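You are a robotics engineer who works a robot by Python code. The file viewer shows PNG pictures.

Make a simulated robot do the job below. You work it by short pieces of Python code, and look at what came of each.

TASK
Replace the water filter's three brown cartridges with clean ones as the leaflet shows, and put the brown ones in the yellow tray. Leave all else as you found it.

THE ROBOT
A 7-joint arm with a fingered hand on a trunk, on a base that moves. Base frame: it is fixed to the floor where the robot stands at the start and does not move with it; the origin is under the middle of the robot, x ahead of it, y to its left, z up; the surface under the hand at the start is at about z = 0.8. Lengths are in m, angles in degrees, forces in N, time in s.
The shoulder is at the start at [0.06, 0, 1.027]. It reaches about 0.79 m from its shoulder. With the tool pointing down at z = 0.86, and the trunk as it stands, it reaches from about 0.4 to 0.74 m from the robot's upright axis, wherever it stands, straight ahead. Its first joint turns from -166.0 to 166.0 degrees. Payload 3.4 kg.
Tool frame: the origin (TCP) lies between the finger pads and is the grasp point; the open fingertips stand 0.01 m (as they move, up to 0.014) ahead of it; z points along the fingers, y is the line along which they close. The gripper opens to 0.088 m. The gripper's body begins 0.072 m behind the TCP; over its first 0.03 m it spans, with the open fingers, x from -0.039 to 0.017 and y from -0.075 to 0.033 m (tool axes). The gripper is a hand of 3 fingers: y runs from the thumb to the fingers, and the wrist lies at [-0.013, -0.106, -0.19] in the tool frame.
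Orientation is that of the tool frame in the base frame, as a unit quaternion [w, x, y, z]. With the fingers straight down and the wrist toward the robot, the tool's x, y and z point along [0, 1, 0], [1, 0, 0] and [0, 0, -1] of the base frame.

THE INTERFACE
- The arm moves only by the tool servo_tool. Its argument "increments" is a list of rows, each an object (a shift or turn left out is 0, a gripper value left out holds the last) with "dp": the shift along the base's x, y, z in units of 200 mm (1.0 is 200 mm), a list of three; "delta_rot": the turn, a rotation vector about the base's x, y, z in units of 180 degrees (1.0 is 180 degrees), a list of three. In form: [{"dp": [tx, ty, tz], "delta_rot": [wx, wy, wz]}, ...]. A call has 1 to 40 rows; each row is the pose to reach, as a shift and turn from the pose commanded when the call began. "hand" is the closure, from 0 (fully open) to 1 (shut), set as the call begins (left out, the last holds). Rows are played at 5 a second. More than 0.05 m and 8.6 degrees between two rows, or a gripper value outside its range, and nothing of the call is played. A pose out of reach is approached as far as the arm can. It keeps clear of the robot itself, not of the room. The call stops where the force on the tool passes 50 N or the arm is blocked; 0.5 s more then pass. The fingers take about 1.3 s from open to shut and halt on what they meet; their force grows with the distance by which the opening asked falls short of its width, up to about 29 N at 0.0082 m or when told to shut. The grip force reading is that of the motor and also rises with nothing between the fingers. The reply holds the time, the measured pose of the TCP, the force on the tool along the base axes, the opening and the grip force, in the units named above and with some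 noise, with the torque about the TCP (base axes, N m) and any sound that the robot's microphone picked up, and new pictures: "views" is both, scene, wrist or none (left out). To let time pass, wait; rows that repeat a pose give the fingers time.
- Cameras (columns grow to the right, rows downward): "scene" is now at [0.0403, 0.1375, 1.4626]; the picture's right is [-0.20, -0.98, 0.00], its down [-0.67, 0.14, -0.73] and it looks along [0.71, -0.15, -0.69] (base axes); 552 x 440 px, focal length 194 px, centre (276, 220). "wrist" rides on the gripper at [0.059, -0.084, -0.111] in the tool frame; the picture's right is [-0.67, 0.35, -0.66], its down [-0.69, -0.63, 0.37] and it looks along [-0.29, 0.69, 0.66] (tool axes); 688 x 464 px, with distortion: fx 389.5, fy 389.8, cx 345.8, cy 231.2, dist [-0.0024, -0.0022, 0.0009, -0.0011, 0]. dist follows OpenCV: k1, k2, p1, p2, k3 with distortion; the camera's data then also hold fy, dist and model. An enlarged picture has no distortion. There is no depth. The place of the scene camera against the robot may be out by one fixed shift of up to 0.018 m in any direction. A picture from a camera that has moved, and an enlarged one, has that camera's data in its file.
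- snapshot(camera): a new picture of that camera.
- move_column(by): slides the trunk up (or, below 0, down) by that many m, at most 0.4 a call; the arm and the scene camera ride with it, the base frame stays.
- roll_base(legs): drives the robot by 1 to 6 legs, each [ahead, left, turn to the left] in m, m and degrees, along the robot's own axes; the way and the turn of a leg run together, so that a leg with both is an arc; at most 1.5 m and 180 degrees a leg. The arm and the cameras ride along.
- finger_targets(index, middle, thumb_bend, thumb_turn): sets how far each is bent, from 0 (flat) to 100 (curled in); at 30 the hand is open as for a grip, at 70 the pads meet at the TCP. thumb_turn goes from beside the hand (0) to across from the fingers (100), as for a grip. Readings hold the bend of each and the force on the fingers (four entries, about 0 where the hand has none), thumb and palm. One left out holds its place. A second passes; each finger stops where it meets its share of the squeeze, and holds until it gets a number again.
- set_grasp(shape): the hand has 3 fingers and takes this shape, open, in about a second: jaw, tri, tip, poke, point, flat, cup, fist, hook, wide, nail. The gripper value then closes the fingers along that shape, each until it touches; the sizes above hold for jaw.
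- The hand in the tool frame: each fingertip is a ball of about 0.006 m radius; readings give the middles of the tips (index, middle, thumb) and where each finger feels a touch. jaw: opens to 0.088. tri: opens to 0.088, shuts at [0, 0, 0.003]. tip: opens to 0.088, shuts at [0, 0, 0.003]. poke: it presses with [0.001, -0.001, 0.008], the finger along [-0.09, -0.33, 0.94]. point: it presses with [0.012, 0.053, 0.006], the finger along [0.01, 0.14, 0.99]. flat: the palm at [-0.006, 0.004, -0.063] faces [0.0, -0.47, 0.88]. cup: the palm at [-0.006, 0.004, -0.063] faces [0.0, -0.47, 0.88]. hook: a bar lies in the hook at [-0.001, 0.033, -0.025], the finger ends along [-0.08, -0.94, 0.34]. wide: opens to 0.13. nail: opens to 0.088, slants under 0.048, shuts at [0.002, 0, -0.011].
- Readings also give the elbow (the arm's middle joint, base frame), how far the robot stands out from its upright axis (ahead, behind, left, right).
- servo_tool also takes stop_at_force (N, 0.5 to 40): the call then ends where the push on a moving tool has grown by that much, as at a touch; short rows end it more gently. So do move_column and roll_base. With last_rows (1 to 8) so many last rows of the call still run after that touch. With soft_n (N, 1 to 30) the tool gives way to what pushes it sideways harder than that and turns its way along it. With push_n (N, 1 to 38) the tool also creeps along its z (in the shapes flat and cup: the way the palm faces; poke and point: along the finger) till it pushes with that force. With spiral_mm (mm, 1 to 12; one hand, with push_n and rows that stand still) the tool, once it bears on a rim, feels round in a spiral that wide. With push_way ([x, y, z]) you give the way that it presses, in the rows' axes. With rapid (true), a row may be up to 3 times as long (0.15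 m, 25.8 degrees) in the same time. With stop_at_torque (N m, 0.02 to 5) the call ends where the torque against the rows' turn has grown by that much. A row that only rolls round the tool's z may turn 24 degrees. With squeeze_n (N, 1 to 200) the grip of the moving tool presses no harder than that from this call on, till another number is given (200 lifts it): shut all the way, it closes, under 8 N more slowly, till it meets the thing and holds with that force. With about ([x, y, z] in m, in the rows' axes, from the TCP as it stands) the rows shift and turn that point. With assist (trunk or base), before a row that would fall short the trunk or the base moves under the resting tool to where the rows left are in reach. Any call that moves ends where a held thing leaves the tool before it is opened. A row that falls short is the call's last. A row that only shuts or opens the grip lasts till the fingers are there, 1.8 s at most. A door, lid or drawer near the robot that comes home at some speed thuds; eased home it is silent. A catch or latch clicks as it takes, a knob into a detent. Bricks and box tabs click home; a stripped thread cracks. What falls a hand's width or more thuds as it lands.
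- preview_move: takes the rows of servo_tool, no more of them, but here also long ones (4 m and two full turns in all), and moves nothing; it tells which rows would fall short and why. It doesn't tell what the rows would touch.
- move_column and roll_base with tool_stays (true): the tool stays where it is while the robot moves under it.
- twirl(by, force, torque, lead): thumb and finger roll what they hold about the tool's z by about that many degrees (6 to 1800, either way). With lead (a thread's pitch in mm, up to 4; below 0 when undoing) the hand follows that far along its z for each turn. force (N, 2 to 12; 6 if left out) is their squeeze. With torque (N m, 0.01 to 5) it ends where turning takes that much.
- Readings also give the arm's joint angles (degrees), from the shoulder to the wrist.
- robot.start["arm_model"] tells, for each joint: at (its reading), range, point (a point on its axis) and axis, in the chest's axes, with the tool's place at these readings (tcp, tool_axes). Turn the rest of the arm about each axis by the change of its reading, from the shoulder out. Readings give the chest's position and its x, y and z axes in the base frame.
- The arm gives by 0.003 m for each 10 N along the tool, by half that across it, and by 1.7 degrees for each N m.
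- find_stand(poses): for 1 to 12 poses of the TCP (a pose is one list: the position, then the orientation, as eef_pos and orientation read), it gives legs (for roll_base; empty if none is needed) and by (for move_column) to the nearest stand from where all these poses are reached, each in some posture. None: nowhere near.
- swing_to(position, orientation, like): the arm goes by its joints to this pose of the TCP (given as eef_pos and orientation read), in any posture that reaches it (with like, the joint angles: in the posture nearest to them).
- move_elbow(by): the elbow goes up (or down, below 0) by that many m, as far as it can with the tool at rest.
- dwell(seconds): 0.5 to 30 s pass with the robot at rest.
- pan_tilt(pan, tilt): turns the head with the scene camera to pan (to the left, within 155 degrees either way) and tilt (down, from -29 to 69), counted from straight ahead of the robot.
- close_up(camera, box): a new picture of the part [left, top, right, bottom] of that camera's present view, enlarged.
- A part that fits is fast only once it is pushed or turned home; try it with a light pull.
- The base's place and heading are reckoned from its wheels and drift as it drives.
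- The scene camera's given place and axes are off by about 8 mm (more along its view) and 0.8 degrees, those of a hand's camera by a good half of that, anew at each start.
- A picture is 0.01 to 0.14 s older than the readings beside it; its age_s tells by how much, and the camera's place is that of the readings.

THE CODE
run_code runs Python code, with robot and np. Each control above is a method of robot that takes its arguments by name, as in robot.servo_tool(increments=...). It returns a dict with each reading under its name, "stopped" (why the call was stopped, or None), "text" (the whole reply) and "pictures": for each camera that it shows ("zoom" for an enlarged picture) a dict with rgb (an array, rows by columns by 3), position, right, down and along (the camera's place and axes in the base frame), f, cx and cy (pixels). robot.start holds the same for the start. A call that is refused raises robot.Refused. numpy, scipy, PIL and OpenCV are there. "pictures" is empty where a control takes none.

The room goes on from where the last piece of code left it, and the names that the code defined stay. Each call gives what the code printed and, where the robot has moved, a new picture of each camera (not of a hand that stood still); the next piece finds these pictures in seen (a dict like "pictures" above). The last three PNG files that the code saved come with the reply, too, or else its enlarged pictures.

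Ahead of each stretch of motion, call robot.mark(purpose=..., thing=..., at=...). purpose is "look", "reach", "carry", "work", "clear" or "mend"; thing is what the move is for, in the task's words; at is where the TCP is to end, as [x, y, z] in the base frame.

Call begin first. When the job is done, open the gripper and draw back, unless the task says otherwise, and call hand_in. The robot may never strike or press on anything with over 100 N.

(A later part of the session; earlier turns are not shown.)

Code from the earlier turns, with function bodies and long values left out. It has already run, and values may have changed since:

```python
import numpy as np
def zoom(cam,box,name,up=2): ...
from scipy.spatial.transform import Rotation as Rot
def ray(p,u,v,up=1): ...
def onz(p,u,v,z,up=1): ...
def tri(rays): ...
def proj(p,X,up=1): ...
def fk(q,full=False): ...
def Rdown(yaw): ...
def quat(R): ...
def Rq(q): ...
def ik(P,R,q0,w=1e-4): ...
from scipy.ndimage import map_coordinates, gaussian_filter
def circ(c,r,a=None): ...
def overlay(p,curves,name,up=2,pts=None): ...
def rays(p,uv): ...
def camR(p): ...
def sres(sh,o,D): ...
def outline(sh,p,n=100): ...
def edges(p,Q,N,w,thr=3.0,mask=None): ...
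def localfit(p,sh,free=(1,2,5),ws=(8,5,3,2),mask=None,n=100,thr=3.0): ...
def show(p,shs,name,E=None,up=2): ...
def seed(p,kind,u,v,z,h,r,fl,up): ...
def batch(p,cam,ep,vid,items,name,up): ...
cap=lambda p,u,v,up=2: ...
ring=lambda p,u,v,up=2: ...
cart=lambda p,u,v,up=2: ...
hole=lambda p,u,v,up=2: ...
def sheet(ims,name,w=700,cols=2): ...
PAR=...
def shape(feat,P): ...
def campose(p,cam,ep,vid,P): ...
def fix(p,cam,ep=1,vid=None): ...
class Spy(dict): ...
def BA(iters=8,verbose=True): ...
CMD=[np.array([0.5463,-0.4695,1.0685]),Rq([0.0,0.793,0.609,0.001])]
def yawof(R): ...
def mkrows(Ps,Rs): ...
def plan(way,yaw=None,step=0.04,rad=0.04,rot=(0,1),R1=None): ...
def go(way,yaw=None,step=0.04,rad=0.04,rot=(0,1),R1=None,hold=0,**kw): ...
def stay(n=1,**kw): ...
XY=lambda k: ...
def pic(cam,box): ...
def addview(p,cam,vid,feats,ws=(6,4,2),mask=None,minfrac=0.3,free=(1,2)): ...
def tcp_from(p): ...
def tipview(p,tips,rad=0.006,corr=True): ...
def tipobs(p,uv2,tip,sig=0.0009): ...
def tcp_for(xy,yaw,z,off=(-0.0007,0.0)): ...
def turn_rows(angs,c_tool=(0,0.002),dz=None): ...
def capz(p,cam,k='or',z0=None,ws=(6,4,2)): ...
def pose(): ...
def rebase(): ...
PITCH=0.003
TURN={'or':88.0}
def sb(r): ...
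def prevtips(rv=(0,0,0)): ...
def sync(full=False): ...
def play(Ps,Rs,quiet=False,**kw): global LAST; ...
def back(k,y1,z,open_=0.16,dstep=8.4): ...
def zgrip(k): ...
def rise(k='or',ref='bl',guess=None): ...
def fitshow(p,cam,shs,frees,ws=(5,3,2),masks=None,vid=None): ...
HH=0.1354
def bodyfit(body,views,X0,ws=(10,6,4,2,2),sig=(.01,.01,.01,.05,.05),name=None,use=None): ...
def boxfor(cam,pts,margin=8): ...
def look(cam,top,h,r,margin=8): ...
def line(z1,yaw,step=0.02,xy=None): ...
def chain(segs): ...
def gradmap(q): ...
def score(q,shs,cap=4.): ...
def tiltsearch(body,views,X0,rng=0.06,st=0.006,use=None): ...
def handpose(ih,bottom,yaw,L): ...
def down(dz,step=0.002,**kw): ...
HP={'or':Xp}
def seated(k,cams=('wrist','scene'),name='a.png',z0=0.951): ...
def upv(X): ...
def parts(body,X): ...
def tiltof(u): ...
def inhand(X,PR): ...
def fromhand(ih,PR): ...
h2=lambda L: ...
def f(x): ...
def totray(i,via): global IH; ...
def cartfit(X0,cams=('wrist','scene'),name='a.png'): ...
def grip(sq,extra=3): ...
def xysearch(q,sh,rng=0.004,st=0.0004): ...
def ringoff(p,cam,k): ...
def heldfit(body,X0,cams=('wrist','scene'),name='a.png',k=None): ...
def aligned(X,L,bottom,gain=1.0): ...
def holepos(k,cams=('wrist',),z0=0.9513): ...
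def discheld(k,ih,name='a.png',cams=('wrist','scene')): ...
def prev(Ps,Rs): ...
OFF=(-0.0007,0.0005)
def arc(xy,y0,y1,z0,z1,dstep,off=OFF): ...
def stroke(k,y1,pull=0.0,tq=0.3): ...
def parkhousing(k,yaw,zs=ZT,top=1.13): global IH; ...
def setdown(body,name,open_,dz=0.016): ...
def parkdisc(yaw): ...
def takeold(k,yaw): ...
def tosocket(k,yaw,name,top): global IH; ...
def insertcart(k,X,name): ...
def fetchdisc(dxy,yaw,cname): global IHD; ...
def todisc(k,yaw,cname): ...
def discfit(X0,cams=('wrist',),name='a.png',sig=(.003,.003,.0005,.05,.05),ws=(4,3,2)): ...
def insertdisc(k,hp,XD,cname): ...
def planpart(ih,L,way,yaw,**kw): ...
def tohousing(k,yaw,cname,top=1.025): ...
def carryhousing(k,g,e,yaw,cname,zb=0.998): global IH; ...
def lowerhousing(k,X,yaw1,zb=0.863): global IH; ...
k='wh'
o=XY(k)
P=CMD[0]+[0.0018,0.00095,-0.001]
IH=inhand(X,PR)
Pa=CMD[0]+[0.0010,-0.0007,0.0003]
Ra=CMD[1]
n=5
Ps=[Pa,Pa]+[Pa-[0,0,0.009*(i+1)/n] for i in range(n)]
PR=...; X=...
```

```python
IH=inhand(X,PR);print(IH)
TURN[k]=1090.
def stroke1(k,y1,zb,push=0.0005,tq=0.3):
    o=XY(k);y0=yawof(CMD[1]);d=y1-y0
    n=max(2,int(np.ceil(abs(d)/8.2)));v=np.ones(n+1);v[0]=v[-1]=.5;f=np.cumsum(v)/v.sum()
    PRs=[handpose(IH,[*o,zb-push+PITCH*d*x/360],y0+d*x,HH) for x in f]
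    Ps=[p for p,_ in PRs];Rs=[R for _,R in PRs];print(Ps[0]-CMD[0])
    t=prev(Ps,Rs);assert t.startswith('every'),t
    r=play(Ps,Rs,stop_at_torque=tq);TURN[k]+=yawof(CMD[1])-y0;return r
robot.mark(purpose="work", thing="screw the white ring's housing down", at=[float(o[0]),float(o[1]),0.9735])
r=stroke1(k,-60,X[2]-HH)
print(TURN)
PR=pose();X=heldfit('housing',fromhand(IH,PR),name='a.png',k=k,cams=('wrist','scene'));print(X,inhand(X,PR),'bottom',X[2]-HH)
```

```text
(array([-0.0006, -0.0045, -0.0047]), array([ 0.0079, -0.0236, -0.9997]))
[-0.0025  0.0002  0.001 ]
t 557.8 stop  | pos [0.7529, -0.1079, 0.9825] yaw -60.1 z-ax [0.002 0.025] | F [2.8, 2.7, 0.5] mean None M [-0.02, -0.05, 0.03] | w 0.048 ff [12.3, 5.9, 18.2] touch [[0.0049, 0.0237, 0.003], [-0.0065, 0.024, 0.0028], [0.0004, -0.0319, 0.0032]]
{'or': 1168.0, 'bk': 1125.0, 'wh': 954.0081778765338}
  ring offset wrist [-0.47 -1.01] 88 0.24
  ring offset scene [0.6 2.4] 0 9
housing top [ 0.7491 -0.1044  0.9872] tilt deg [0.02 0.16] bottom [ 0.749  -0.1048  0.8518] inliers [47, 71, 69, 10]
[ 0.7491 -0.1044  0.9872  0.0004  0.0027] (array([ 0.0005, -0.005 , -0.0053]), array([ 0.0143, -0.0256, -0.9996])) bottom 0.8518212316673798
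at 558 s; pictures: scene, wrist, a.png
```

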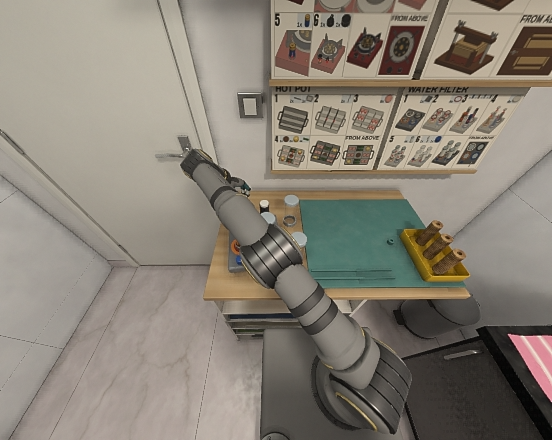

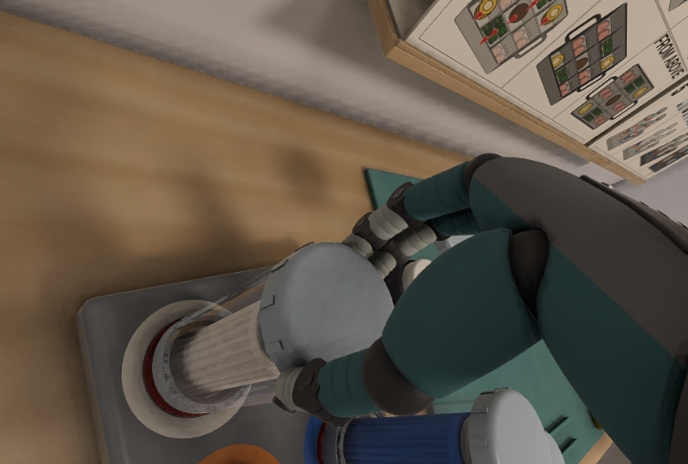

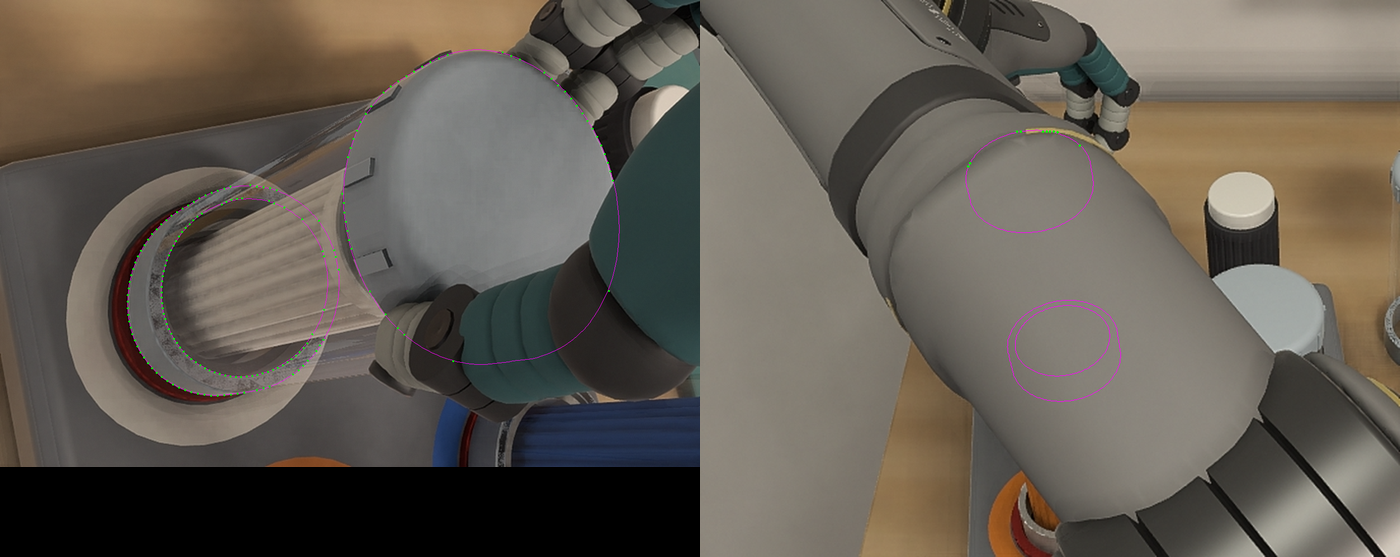

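```python
def height(k):
    PR=pose();X0=np.r_[XY(k),PAR['cap_z']+TURN[k]/360*PITCH,0,0]
    X=heldfit('housing',X0,name='a.png',k=k,cams=('wrist',));print('TURN',round(TURN[k]),'expected mm',round(TURN[k]/360*3,2),'seen mm',round((X[2]-PAR['cap_z'])*1000,2));return X
def cycle(k,ya,yb,push=0.0003,tq=0.3):
    back(k,ya,zgrip(k));grip(18);return stroke(k,yb,pull=-push,tq=tq)
for i in range(3):
    r=cycle(k,80,-62)
    if r['stopped']: break
X=height(k)
```

```text
t 562.9 stop  | pos [0.7479, -0.1055, 0.9819] yaw 80.1 z-ax [-0.004  0.   ] | F [0.1, 0.2, 0.5] mean None M [0.01, -0.01, -0.01] | w 0.0744 ff [0.1, 0.0, 0.1] touch None
t 564.7 stop  | pos [0.7479, -0.1051, 0.9818] yaw 80.0 z-ax [-0.004  0.   ] | F [0.6, 0.7, -0.2] mean [-0.05, 0.53, 0.17] M [0.03, -0.03, 0.0] | w 0.0495 ff [10.1, 6.2, 15.9] touch [[0.0049, 0.0298, 0.0043], [-0.0086, 0.0284, 0.0032], [-0.0001, -0.0255, 0.0028]]
t 569.0 stop  | pos [0.7496, -0.1037, 0.9803] yaw -62.0 z-ax [0.003 0.003] | F [1.4, 1.1, 1.0] mean None M [0.05, 0.02, 0.04] | w 0.047 ff [11.0, 6.6, 17.6] touch [[0.0054, 0.0286, 0.0033], [-0.0082, 0.0278, 0.0034], [0.0013, -0.0273, 0.0028]]
t 574.1 stop  | pos [0.7475, -0.1056, 0.9801] yaw 80.0 z-ax [-0.004 -0.002] | F [-0.2, -0.7, -0.2] mean None M [-0.03, -0.03, -0.03] | w 0.0759 ff [0.0, 0.0, 0.1] touch None
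t 576.4 stop  | pos [0.7474, -0.1058, 0.9803] yaw 80.0 z-ax [-0.004 -0.002] | F [0.0, -1.0, 0.0] mean [-0.01, 0.03, 0.05] M [0.01, 0.01, 0.06] | w 0.0495 ff [9.7, 6.4, 17.1] touch [[0.0037, 0.0303, 0.004], [-0.0091, 0.0288, 0.0025], [0.0, -0.0255, 0.0034]]
t 580.7 stop  | pos [0.7479, -0.1036, 0.9782] yaw -62.2 z-ax [0.008 0.002] | F [1.5, 4.9, 0.2] mean None M [0.05, -0.01, 0.07] | w 0.0461 ff [10.1, 5.7, 18.5] touch [[0.0055, 0.029, 0.0034], [-0.0083, 0.0272, 0.0036], [0.0021, -0.0277, 0.0035]]
t 586.7 stop  | pos [0.7478, -0.1058, 0.979] yaw 79.9 z-ax [-0.002  0.002] | F [0.1, 0.3, -0.1] mean None M [0.02, 0.0, 0.0] | w 0.0757 ff [0.1, 0.0, 0.1] touch None
t 589.5 stop  | pos [0.7479, -0.1055, 0.9786] yaw 79.8 z-ax [-0.004  0.   ] | F [0.1, 1.1, 0.5] mean [-0.25, -0.19, -0.05] M [0.01, -0.04, 0.02] | w 0.0474 ff [11.2, 6.9, 17.6] touch [[0.0052, 0.0286, 0.0032], [-0.0079, 0.0294, 0.0033], [-0.0008, -0.027, 0.0026]]
t 593.7 stop  | pos [0.7492, -0.1027, 0.9779] yaw -62.1 z-ax [0.004 0.001] | F [-0.5, 2.9, -0.2] mean None M [-0.04, 0.02, 0.02] | w 0.0473 ff [9.7, 6.3, 18.4] touch [[0.0048, 0.0289, 0.0038], [-0.008, 0.028, 0.0034], [0.001, -0.0271, 0.0031]]
  ring offset wrist [0.14 0.26] 84 0.14
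housing top [ 0.7486 -0.1047  0.9833] tilt deg [-0.16  0.05] bottom [ 0.749  -0.1049  0.8479] inliers [46, 68, 63]
TURN 528 expected mm 4.4 seen mm 4.5
at 594 s; pictures: scene, wrist, a.png
```

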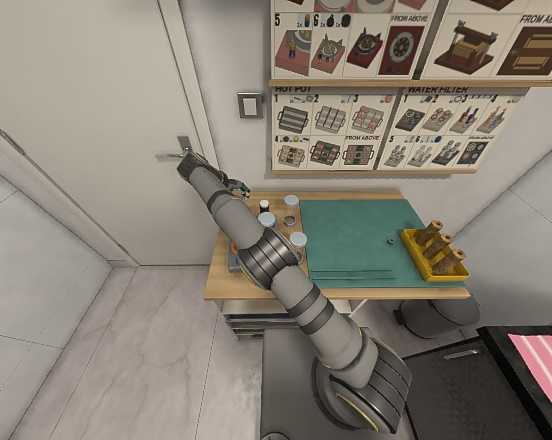

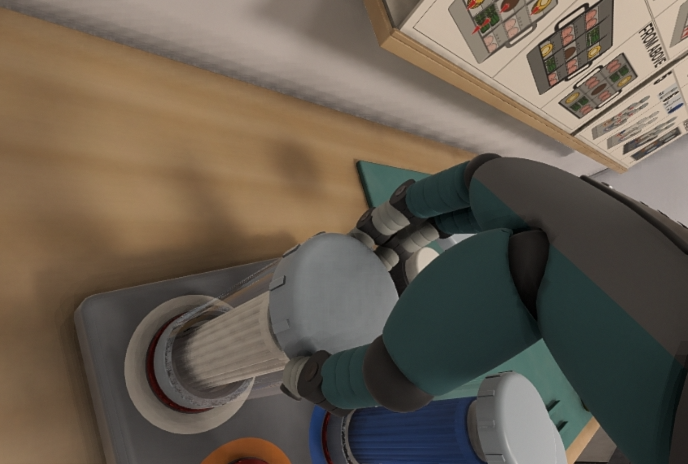

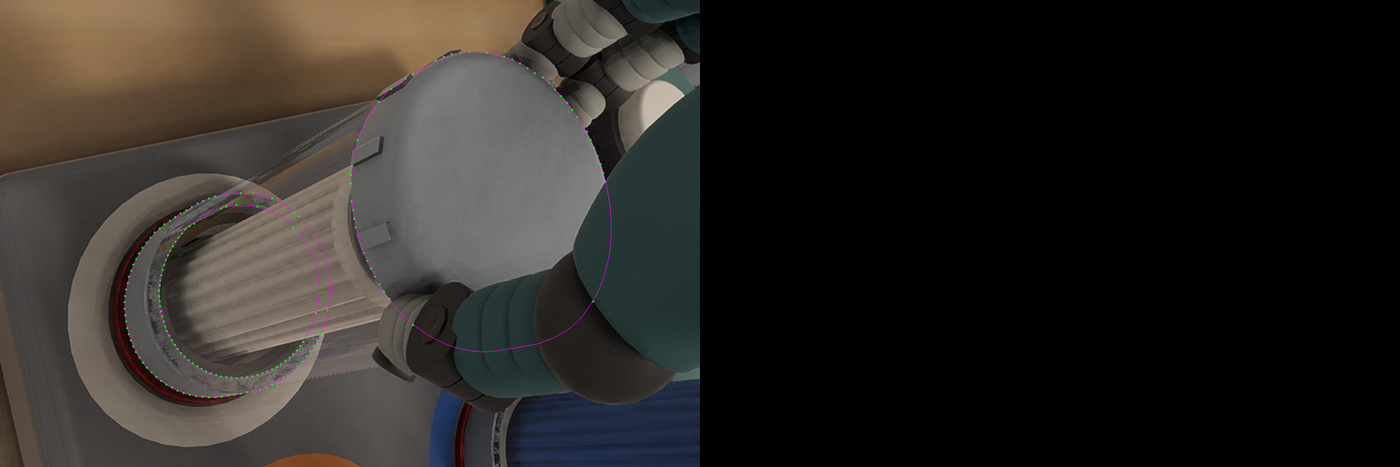

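```python
for i in range(3):
    r=cycle(k,80,-62,tq=0.25)
    if r['stopped']: break
X=height(k)
```

```text
t 598.9 stop  | pos [0.7486, -0.1055, 0.9772] yaw 80.0 z-ax [-0.002  0.   ] | F [-0.2, 0.0, -0.1] mean None M [0.06, -0.02, 0.01] | w 0.0724 ff [0.0, 0.1, 0.0] touch None
t 601.1 stop  | pos [0.7484, -0.105, 0.9775] yaw 80.1 z-ax [-0.002  0.   ] | F [-0.1, 0.4, 0.8] mean [-0.2, 0.89, 0.37] M [-0.04, -0.02, 0.02] | w 0.0482 ff [12.1, 6.0, 17.1] touch [[0.0052, 0.0276, 0.0023], [-0.0096, 0.028, 0.0028], [-0.001, -0.0277, 0.0027]]
t 605.4 stop  | pos [0.75, -0.1034, 0.9768] yaw -61.9 z-ax [0.006 0.001] | F [1.6, 3.3, 2.2] mean None M [0.0, -0.03, 0.02] | w 0.0481 ff [11.5, 5.5, 18.2] touch [[0.0051, 0.0284, 0.0032], [-0.0096, 0.0269, 0.0041], [0.0001, -0.0282, 0.0015]]
t 611.5 stop  | pos [0.748, -0.1045, 0.9759] yaw 80.1 z-ax [-0.002  0.   ] | F [-0.7, 1.5, 0.0] mean None M [0.03, 0.02, 0.0] | w 0.0763 ff [0.0, 0.0, 0.0] touch None
t 614.2 stop  | pos [0.7484, -0.1047, 0.976] yaw 80.0 z-ax [ 0.002 -0.   ] | F [0.3, -0.1, 0.7] mean [0.75, -0.15, 0.03] M [0.03, 0.02, 0.01] | w 0.0475 ff [11.1, 6.3, 16.9] touch [[0.0047, 0.0287, 0.0044], [-0.0095, 0.0274, 0.0024], [0.0, -0.0277, 0.0029]]
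t 618.5 stop  | pos [0.7505, -0.1029, 0.9748] yaw -61.6 z-ax [0.003 0.003] | F [-1.0, -0.4, -0.5] mean None M [0.03, 0.02, 0.04] | w 0.0473 ff [10.5, 6.1, 16.6] touch [[0.0052, 0.0283, 0.0034], [-0.0086, 0.027, 0.0027], [0.0002, -0.0283, 0.0033]]
t 623.6 stop  | pos [0.7497, -0.1052, 0.9755] yaw 80.1 z-ax [-0.008  0.001] | F [-0.2, 0.0, 0.2] mean None M [0.03, 0.02, 0.03] | w 0.0746 ff [0.0, 0.0, 0.1] touch None
t 625.6 stop  | pos [0.7488, -0.1045, 0.9767] yaw 80.0 z-ax [-0.008  0.001] | F [-0.2, 1.2, 0.9] mean [-0.11, 0.75, -0.09] M [0.03, -0.03, -0.01] | w 0.0485 ff [11.5, 5.9, 16.0] touch [[0.0047, 0.0281, 0.0041], [-0.009, 0.028, 0.003], [0.0005, -0.0269, 0.0032]]
t 629.9 stop  | pos [0.7495, -0.1048, 0.9748] yaw -61.9 z-ax [ 0.002 -0.001] | F [1.1, 2.3, 0.4] mean None M [0.04, 0.01, -0.01] | w 0.0465 ff [12.0, 5.3, 17.9] touch [[0.0062, 0.0278, 0.003], [-0.0081, 0.0279, 0.0029], [0.0001, -0.0283, 0.0021]]
  ring offset wrist [-0.3 -0.2] 67 0.49
housing top [ 0.7489 -0.1043  0.9813] tilt deg [-0.07  0.09] bottom [ 0.7491 -0.1045  0.8459] inliers [47, 69, 63]
TURN 102 expected mm 0.85 seen mm 2.47
at 630 s; pictures: scene, wrist, a.png
```

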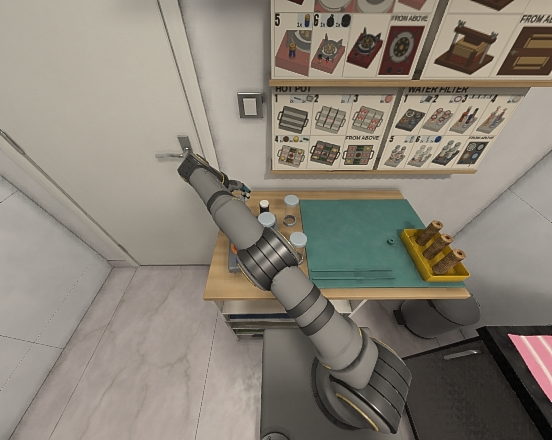

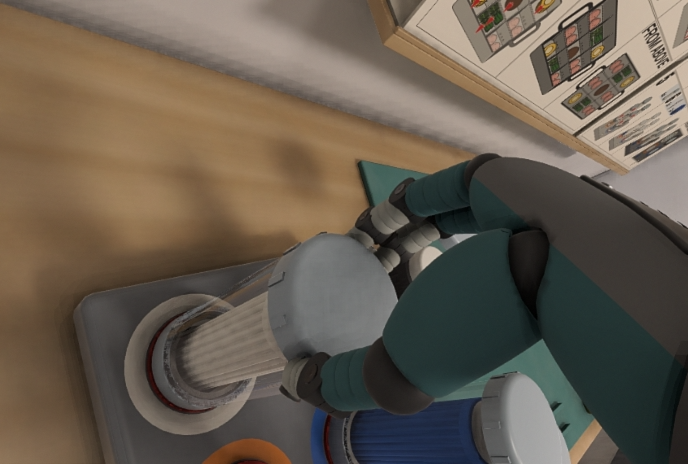

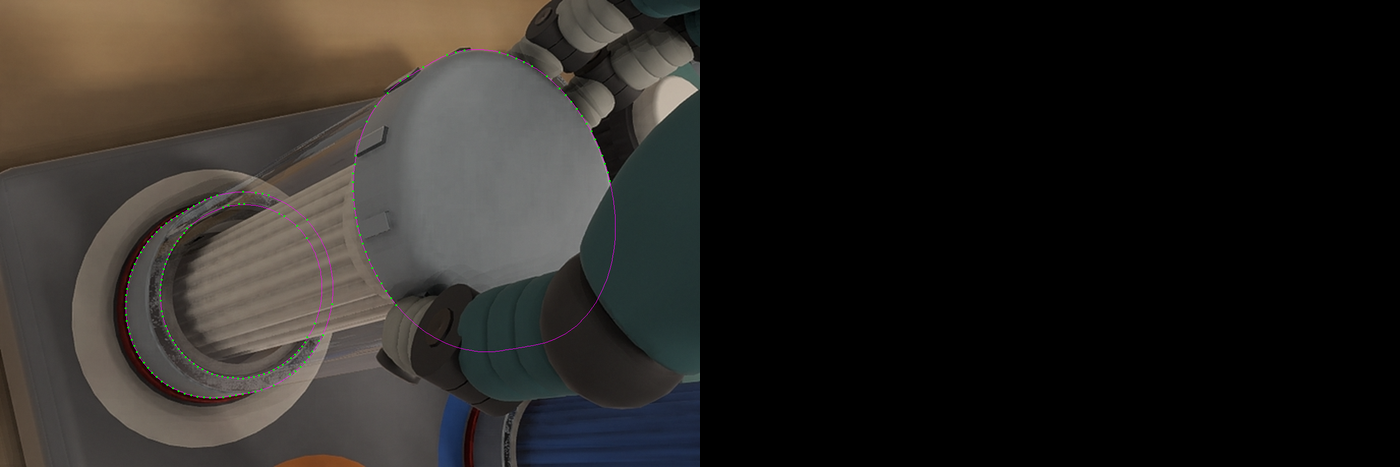

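```python
def laststroke(k,y1,tq=0.25,dstep=5.0,push=0.0003):
    y0=yawof(CMD[1]);z=zgrip(k);d=y1-y0
    Ps,Rs=arc(XY(k),y0,y1,z-push,max(z-push+PITCH*d/360,PAR['cap_z']-0.0056-0.0005),dstep)
    r=play(Ps,Rs,stop_at_torque=tq);TURN[k]+=yawof(CMD[1])-y0;return r
back(k,80,zgrip(k));grip(18);print(rise(k) is None)
r=laststroke(k,-62)
print(r['text']);print(TURN)
X=height(k)
```

```text
t 635.0 stop  | pos [0.7482, -0.1047, 0.9744] yaw 80.0 z-ax [ 0.002 -0.   ] | F [0.6, -0.3, 0.2] mean None M [0.04, 0.02, 0.02] | w 0.0747 ff [0.0, 0.0, 0.0] touch None
t 637.4 stop  | pos [0.7481, -0.1044, 0.9742] yaw 79.9 z-ax [0. 0.] | F [-0.7, 0.1, 0.1] mean [-0.73, -0.15, 0.13] M [0.04, 0.0, 0.01] | w 0.0477 ff [11.0, 6.7, 17.3] touch [[0.0044, 0.0285, 0.0044], [-0.0075, 0.028, 0.0032], [0.0003, -0.0269, 0.0024]]
{'cap_wh': (0.97, 84), 'cap_bl': (-0.07, 93), 'ring_bl': (-0.09, 76)}
False
t 643.1 stop stopped in row 26: the torque grew by the amount asked; the commanded  | pos [0.749, -0.1033, 0.9739] yaw -37.0 z-ax [0.006 0.001] | F [1.3, 1.0, -0.1] mean None M [0.01, 0.05, 0.21] | w 0.0465 ff [11.0, 6.2, 16.3] touch [[0.0049, 0.0279, 0.0036], [-0.0084, 0.0278, 0.0022], [-0.0023, -0.0278, 0.002]]
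time_s: 643.1
eef_pos: [0.749, -0.1033, 0.9739]
orientation: [0.001, 0.895, 0.446, 0.003]
ft_force: [1.3, 1.0, -0.1]
moment: [0.01, 0.05, 0.21]
gripper_width: 0.0465
gripper_force: 17.8
shape: jaw
bend: [47.0, 47.0, 52.0, 100.0]
finger forces: [11.0, 6.2, 0.0, 0.1, 16.3, 0.1]
fingertips: [[0.0064, 0.0309, 0.0022], [-0.0102, 0.0324, 0.0018], [-0.0032, -0.0312, 0.0027]]
touch: [[0.0049, 0.0279, 0.0036], [-0.0084, 0.0278, 0.0022], [-0.0023, -0.0278, 0.002]]
joint angles: [-51.8, 40.2, -20.5, 65.5, -21.9, 58.0, 69.2]
elbow: [0.3629, -0.1521, 1.2041]
joints allow a turn about the tool's z of: [30.0, -120.0]
trunk travel left (down, up): [-0.499, 0.091]
robot x, y, heading: [0.1426, -0.2468, -15.0]
stands out: [0.602, 0.276, 0.405, 0.27]
chest position: [0.1454, -0.2412, 1.0236]
chest axes: [[0.9665, -0.2568, 0.0], [0.2568, 0.9665, -0.0014], [0.0004, 0.0013, 1.0]]
head pan, tilt: [0.0, 48.1]
stopped in row 26: the torque grew by the amount asked; the commanded pose is now the measured one
{'or': 1168.0, 'bk': 1125.0, 'wh': -15.524226931182042}
  ring offset wrist [-1.28 -0.95] 72 0.51
housing top [ 0.7488 -0.1043  0.9801] tilt deg [-0.03  0.13] bottom [ 0.7489 -0.1046  0.8447] inliers [54, 70, 67]
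TURN -16 expected mm -0.13 seen mm 1.33
at 643 s; pictures: scene, wrist, a.png
```

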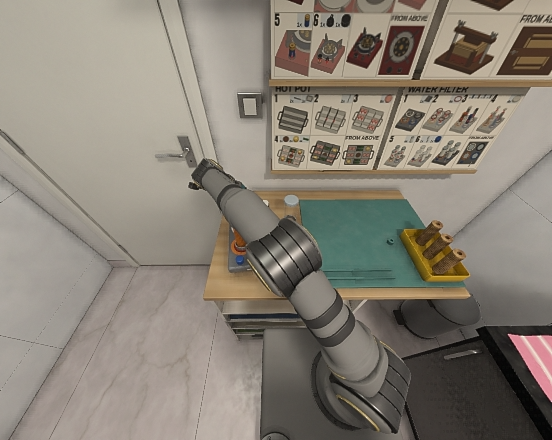

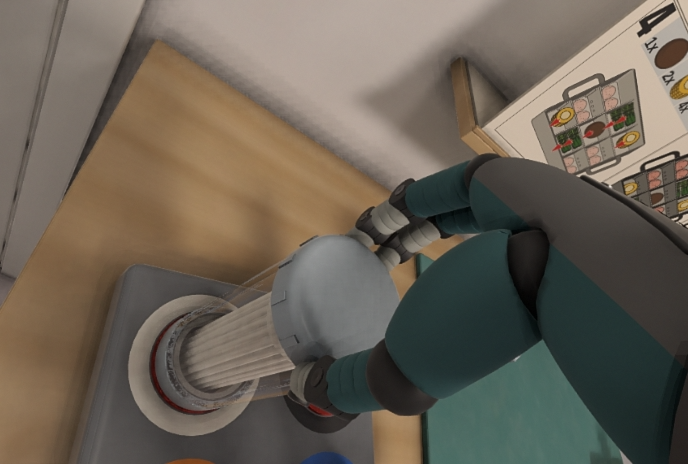

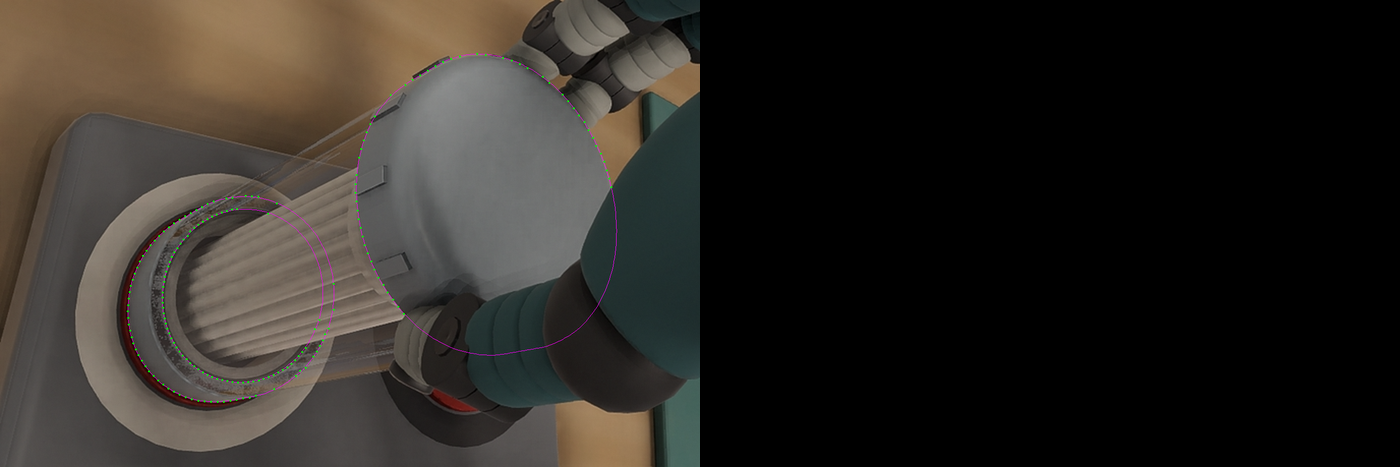

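```python
import cv2
from PIL import Image
def ribs(k):
    X0=np.r_[XY(k),PAR['cap_z'],0,0]
    pts=np.r_[circ(X0[:3],.036),circ(X0[:3]-[0,0,.02],.036)]
    p=pic('wrist',boxfor('wrist',pts,6));q=fix(p,'wrist')
    X=heldfit('housing',X0,name=None,cams=('wrist',))
    a0=np.arctan2(*(np.array(q['position'])[:2]-X[:2])[::-1])
    a0=np.radians(round(np.degrees(a0)/30)*30)
    A=a0+np.radians(np.arange(-60,60,0.1));rows=[]
    for z in np.linspace(X[2]-0.002,X[2]-0.017,150):
        uv=proj(q,circ([X[0],X[1],z],PAR['cap_r']+0.0006,A));uv=np.asarray(uv)
        rows.append(np.stack([map_coordinates(p['rgb'][...,c].astype(float),[uv[:,1],uv[:,0]],order=1) for c in range(3)],1))
    return np.clip(np.array(rows)*1.4,0,255).astype(np.uint8),np.degrees(a0)
u0,a0=ribs(k)
def snug(k,dy=-8,tq=0.12):
    y0=yawof(CMD[1]);P0=CMD[0].copy();R0=CMD[1].copy();o=np.r_[XY(k),P0[2]]
    Rz=[Rot.from_euler('z',dy*(i+1)/8,degrees=True).as_matrix() for i in range(8)]
    r=play([o+R@(P0-o) for R in Rz],[R@R0 for R in Rz],stop_at_torque=tq);TURN[k]+=yawof(CMD[1])-y0;return r
r=snug(k)
print(r['text'].splitlines()[-1])
u1,a1=ribs(k);print(a0,a1,TURN)
Image.fromarray(np.vstack([u0,u1])).save('a.png')
```

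```text
housing top [ 0.7476 -0.1053  0.9801] tilt deg [0.   0.12] bottom [ 0.7476 -0.1056  0.8447] inliers [54, 64, 66]
t 644.2 stop stopped in row 3: the torque grew by the amount asked; the commanded p | pos [0.749, -0.1034, 0.9739] yaw -37.4 z-ax [0.006 0.001] | F [-0.8, -1.2, 0.3] mean None M [0.02, -0.01, 0.37] | w 0.0465 ff [11.2, 6.2, 16.5] touch [[0.005, 0.0276, 0.0039], [-0.0088, 0.0285, 0.003], [-0.0018, -0.0275, 0.002]]
stopped in row 3: the torque grew by the amount asked; the commanded pose is now the measured one
housing top [ 0.7477 -0.1043  0.9799] tilt deg [ 0.41 -1.19] bottom [ 0.7467 -0.1014  0.8445] inliers [46, 33, 34]
119.99999999999999 119.99999999999999 {'or': 1168.0, 'bk': 1125.0, 'wh': -15.879021999222836}
at 644 s; pictures: scene, wrist, a.png
```

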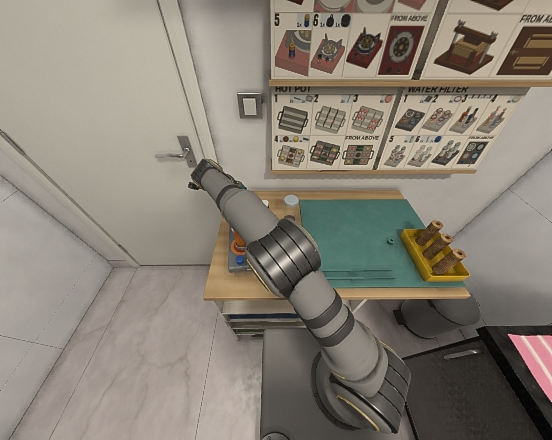

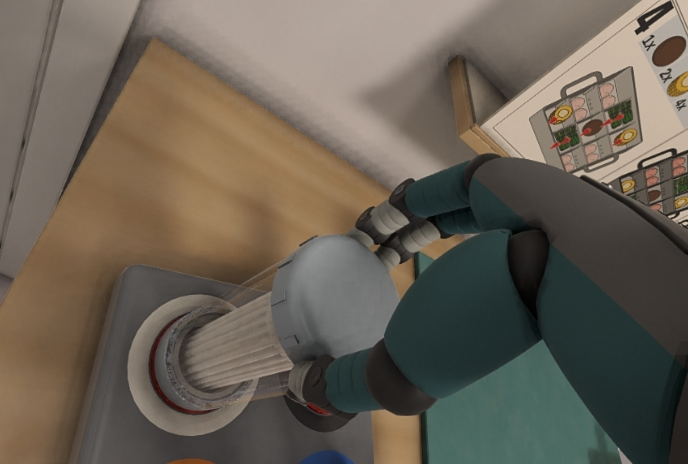

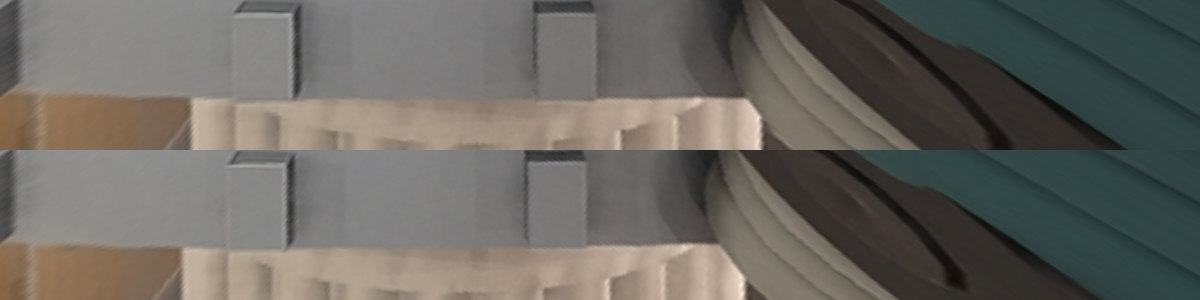

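```python
TURN['wh']=0.
def tohousing2(k,yaw,cname,top=1.015):
    Xh=HP[k];g=tcp_for(Xh[:2],yaw,Xh[2]-0.0058,OFF)
    robot.mark(purpose="reach", thing="housing for the %s ring"%cname, at=[float(v) for v in g])
    Ps,Rs=plan([[*CMD[0][:2],top],[*g[:2],top],[*g[:2],g[2]+0.026]],yaw,step=0.035,rad=0.025,rot=(0.15,0.9))
    Ps=[CMD[0].copy()]*2+Ps+Ps[-1:];Rs=[CMD[1]]*2+Rs+Rs[-1:]
    t=prev(Ps,Rs);print(len(Ps),t);assert t.startswith('every')
    r=play(Ps,Rs,hand=0.16)
    PR=pose();X=heldfit('housing',np.r_[Xh[:3],0,0],cams=('wrist',),name='b.png');print('housing - tcp',X[:3]-PR[0]);return g,X[:3]-PR[0]
k='bk';print(HP)
g,e=tohousing2(k,-3,'black')
p=rise('wh')
```

```text
{'or': array([ 0.5692, -0.2738,  0.9348, -0.0033,  0.0016]), 'bk': array([ 0.754 , -0.3135,  0.935 , -0.0033,  0.0009]), 'wh': array([ 0.6597, -0.4063,  0.9461, -0.0035,  0.0023])}
14 every row is in reach
t 648.2 stop  | pos [0.752, -0.3136, 0.9542] yaw -3.2 z-ax [0.003 0.003] | F [0.2, 0.2, -0.3] mean None M [-0.01, 0.01, 0.0] | w 0.0747 ff [0.1, 0.0, 0.1] touch None
housing top [ 0.7551 -0.3136  0.9352] tilt deg [-0.13  0.14] bottom [ 0.7554 -0.3139  0.7998] inliers [79, 92, 99]
housing - tcp [ 0.0019  0.0014 -0.0188]
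{'cap_wh': (-0.09, 94), 'cap_bl': (-0.18, 91), 'ring_bl': (-0.22, 77)}
at 648 s; pictures: scene, wrist, b.png
```

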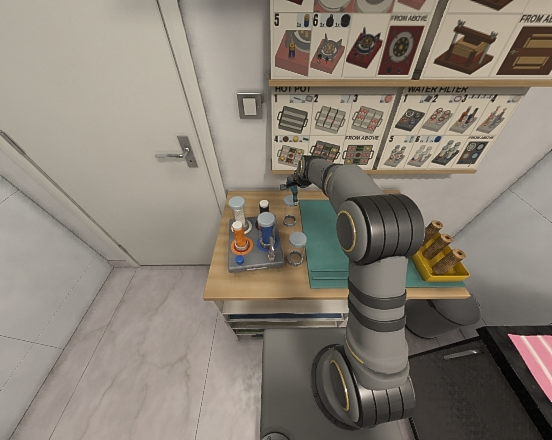

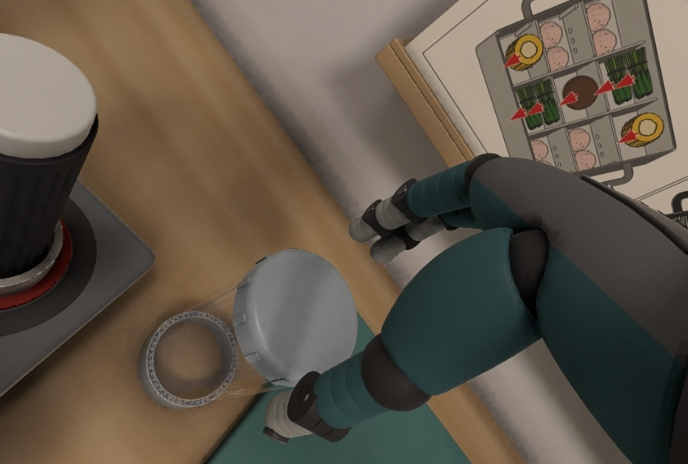

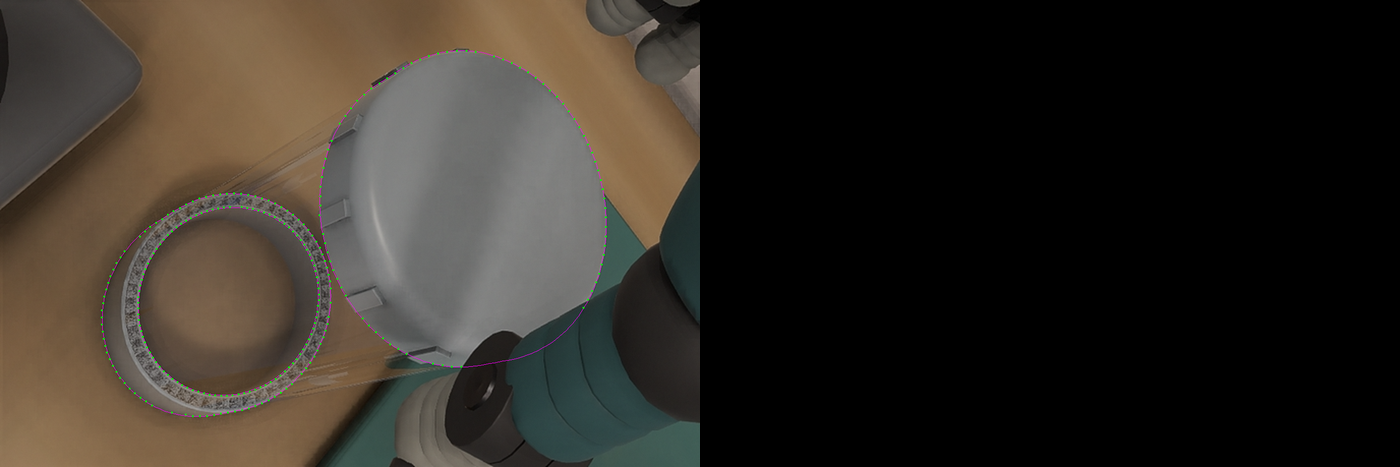

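```python
o=XY(k)
X=carryhousing(k,g,e+np.array([0.0005,0.0007,0]),25,'black')
print('err mm',((X[:3]-HH*upv(X))[:2]-o)*1000)
```

```text
t 649.6 stop  | pos [0.755, -0.3109, 0.9287] yaw -3.2 z-ax [0.003 0.006] | F [0.4, -0.6, -0.2] mean None M [0.01, -0.04, 0.0] | w 0.0747 ff [0.0, 0.0, 0.0] touch None
t 651.9 stop  | pos [0.7551, -0.3109, 0.9287] yaw -3.2 z-ax [0.003 0.006] | F [0.0, 0.6, -0.3] mean [0.12, -0.06, -0.15] M [0.03, 0.01, -0.01] | w 0.0488 ff [10.6, 6.4, 17.0] touch [[0.0055, 0.0278, 0.0034], [-0.0083, 0.0272, 0.0028], [-0.0005, -0.028, 0.0026]]
housing top [ 0.7538 -0.3132  0.9365] tilt deg [-0.52  0.01] bottom [ 0.755  -0.3133  0.8011] inliers [46, 94, 100]
(array([-0.0004, -0.0007, -0.0066]), array([ 0.0019, -0.0062, -1.    ]))
13 every row is in reach
t 655.2 stop  | pos [0.7365, -0.1976, 1.1008] yaw 25.1 z-ax [-0.001  0.01 ] | F [0.1, -0.7, -0.2] mean [-0.23, 0.08, -1.41] M [0.0, -0.03, 0.0] | w 0.0483 ff [10.4, 6.4, 16.7] touch [[0.0047, 0.0283, 0.0038], [-0.0094, 0.0278, 0.0036], [0.0005, -0.0278, 0.0034]]
  ring offset wrist [ 0.4  -0.46] 81 0.19
housing top [ 0.7356 -0.1984  1.1065] tilt deg [-0.52  0.14] bottom [ 0.7368 -0.1987  0.9711] inliers [51, 91, 91]
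(array([ 0.0003, -0.0008, -0.0066]), array([ 0.0123, -0.0075, -0.9999])) [ 0.736 -0.2  ]
err mm [0.7696 1.3314]
at 655 s; pictures: scene, wrist, a.png
```

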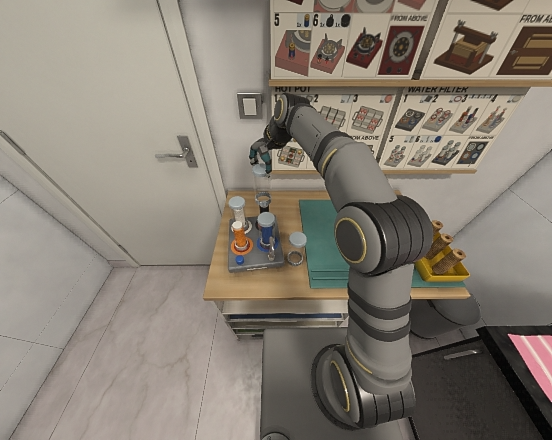

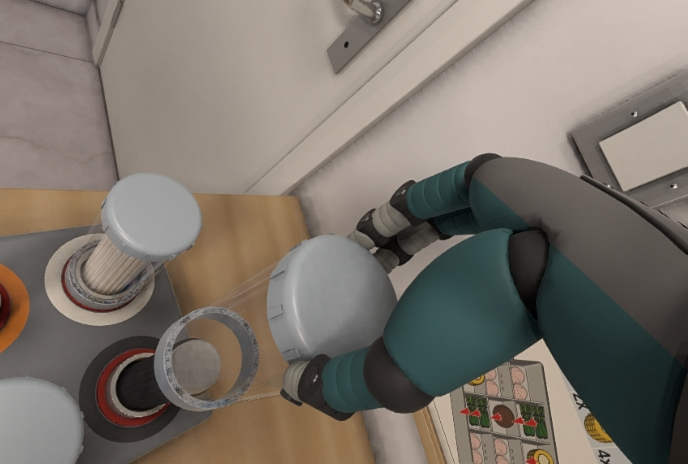

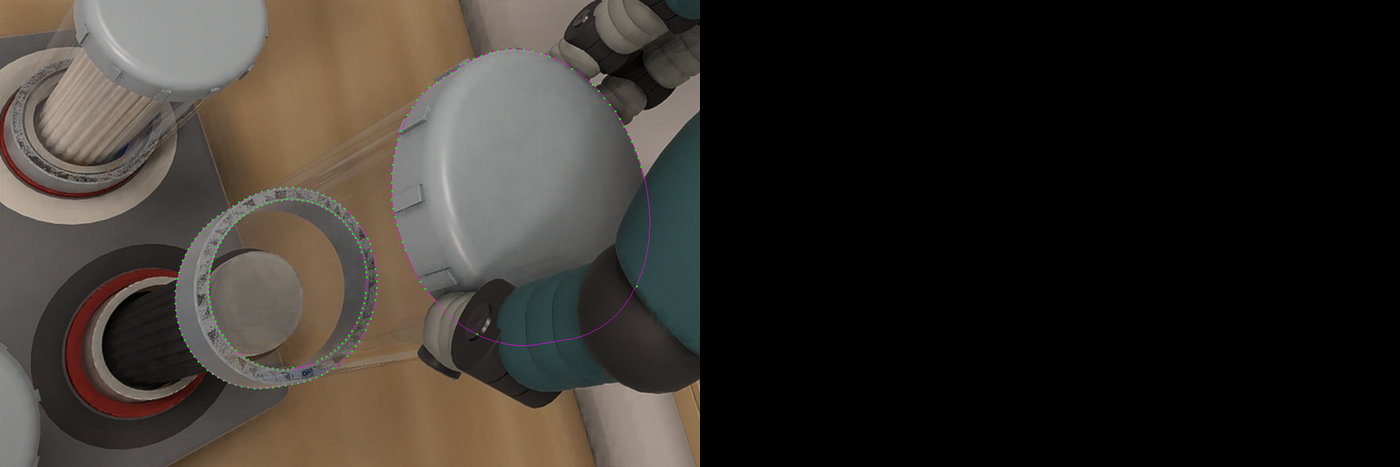

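```python
X=lowerhousing(k,X,86,zb=0.863)
PR=pose();X2=heldfit('housing',X,name='b.png',k=k,cams=('wrist','scene'));print('err mm',((X2[:3]-HH*upv(X2))[:2]-o)*1000,'bottom',X2[2]-HH)
```

```text
bias [ 0.     -0.0011  0.0019]
11 every row is in reach
t 658.0 stop  | pos [0.7372, -0.2003, 0.9921] yaw 85.9 z-ax [-0.014 -0.003] | F [0.1, 0.4, -2.5] mean [0.07, 0.18, -0.82] M [-0.02, 0.0, 0.04] | w 0.0483 ff [10.4, 6.4, 16.7] touch [[0.0051, 0.0286, 0.0045], [-0.0091, 0.0267, 0.0027], [0.0005, -0.0284, 0.0024]]
  ring offset wrist [-0.03  1.05] 77 0.2
housing top [ 0.7358 -0.2028  0.9986] tilt deg [-0.01 -0.69] bottom [ 0.7359 -0.2012  0.8632] inliers [38, 71, 76]
(array([ 0.0002, -0.0033, -0.0077]), array([ 0.0165, -0.0178, -0.9997])) err mm [-0.1402 -1.1873]
  ring offset wrist [-0.02  1.08] 77 0.19
  ring offset scene [-0.07  0.26] 43 0.27
housing top [ 0.7367 -0.2008  0.997 ] tilt deg [0.26 0.07] bottom [ 0.7361 -0.201   0.8616] inliers [50, 72, 65, 77, 5]
err mm [ 0.0874 -0.9678] bottom 0.8615842133096168
at 658 s; pictures: scene, wrist, a.png, b.png
```

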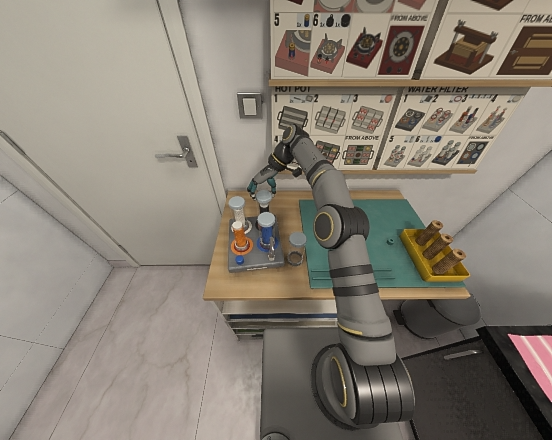

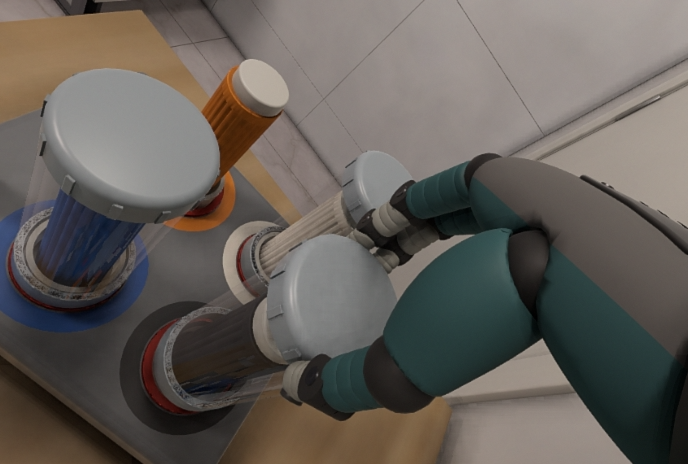

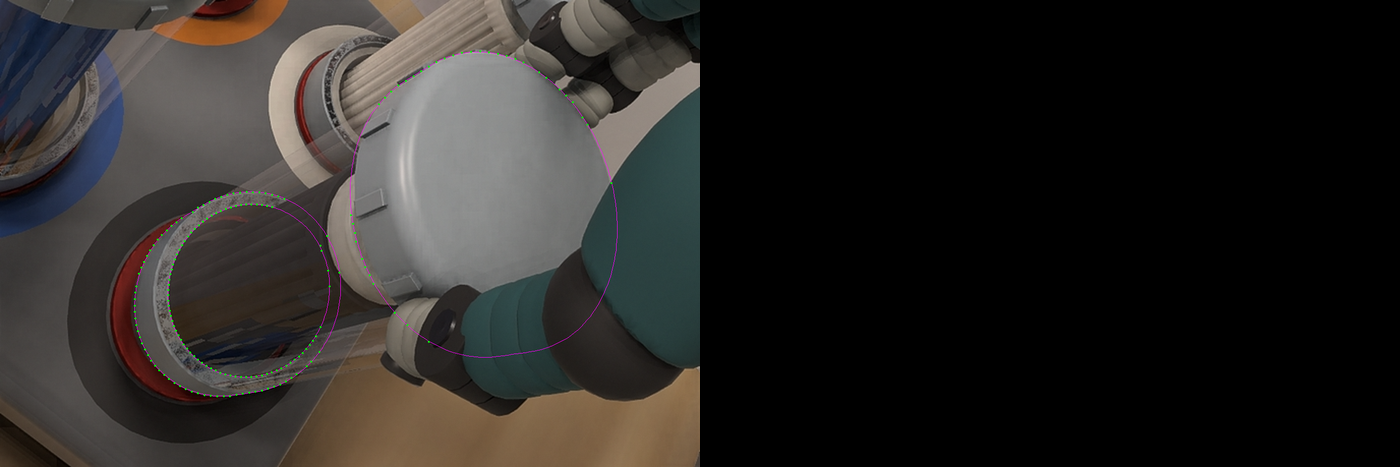

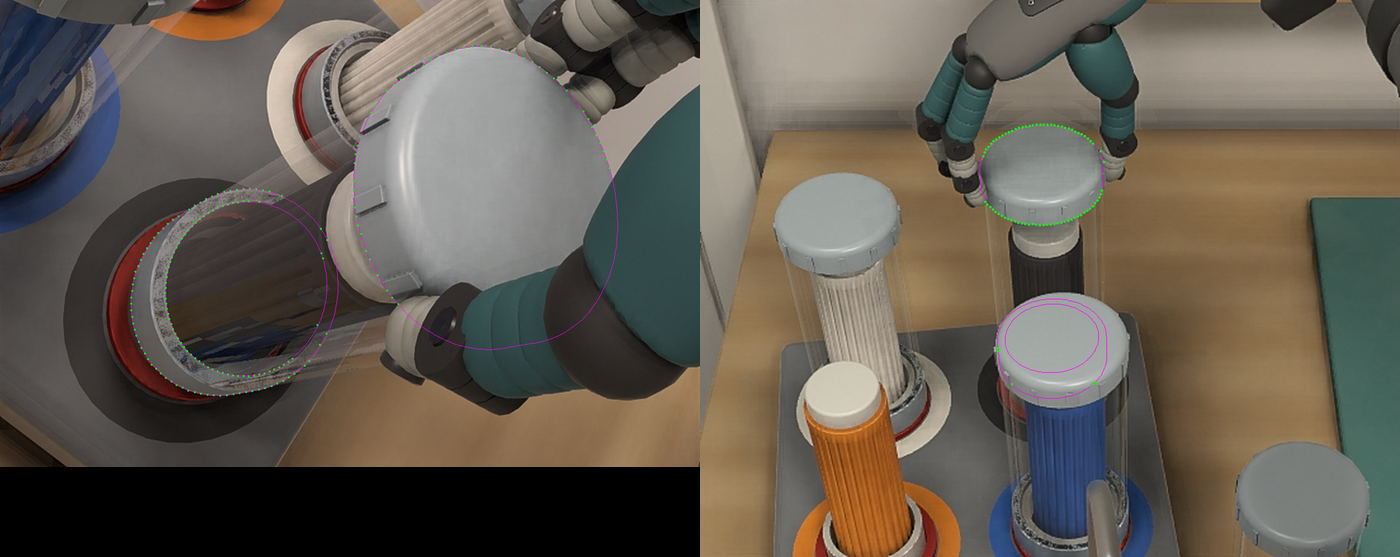

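```python
X=X2;IH=inhand(X,PR);print(IH)
def measure(k,name='a.png'):
    global X,IH,PR
    PR=pose();X=heldfit('housing',fromhand(IH,PR),name=name,k=k,cams=('wrist','scene'));IH=inhand(X,PR)
    e=(X[:3]-HH*upv(X))[:2]-XY(k);print('err mm',e*1000,'bottom',X[2]-HH,IH);return e
def enter(k,depth):
    n=int(np.ceil(depth/0.0018));Pa=CMD[0].copy()
    return play([Pa-[0,0,depth*(i+1)/n] for i in range(n)],[CMD[1]]*n,stop_at_force=3)
P=CMD[0]+[-0.0001,0.0009,-0.0015]
r=play([P,P],[CMD[1]]*2)
e=measure(k)
if np.linalg.norm(e)<0.00065:
    r=enter(k,X[2]-HH-0.8510);e=measure(k,'b.png')
```

```text
(array([-0.0005, -0.0013, -0.0061]), array([ 0.0127, -0.0044, -0.9999]))
t 658.8 stop  | pos [0.7363, -0.1978, 0.9912] yaw 85.9 z-ax [-0.014 -0.003] | F [-1.2, -0.2, -0.3] mean None M [0.0, -0.04, 0.01] | w 0.0467 ff [11.7, 6.3, 17.7] touch [[0.0051, 0.0281, 0.0034], [-0.0081, 0.0266, 0.0037], [-0.0005, -0.0283, 0.0028]]
  ring offset wrist [0.89 1.07] 77 0.36
  ring offset scene [-0.11  0.24] 44 0.23
housing top [ 0.7363 -0.1989  0.9965] tilt deg [1.33 0.4 ] bottom [ 0.7332 -0.1998  0.8611] inliers [37, 63, 54, 76, 13, 5]
err mm [-2.8321  0.1694] bottom 0.8610872704711311 (array([ 0.0003, -0.0005, -0.0053]), array([-0.0069,  0.0039, -1.    ]))
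at 659 s; pictures: scene, wrist, a.png
```

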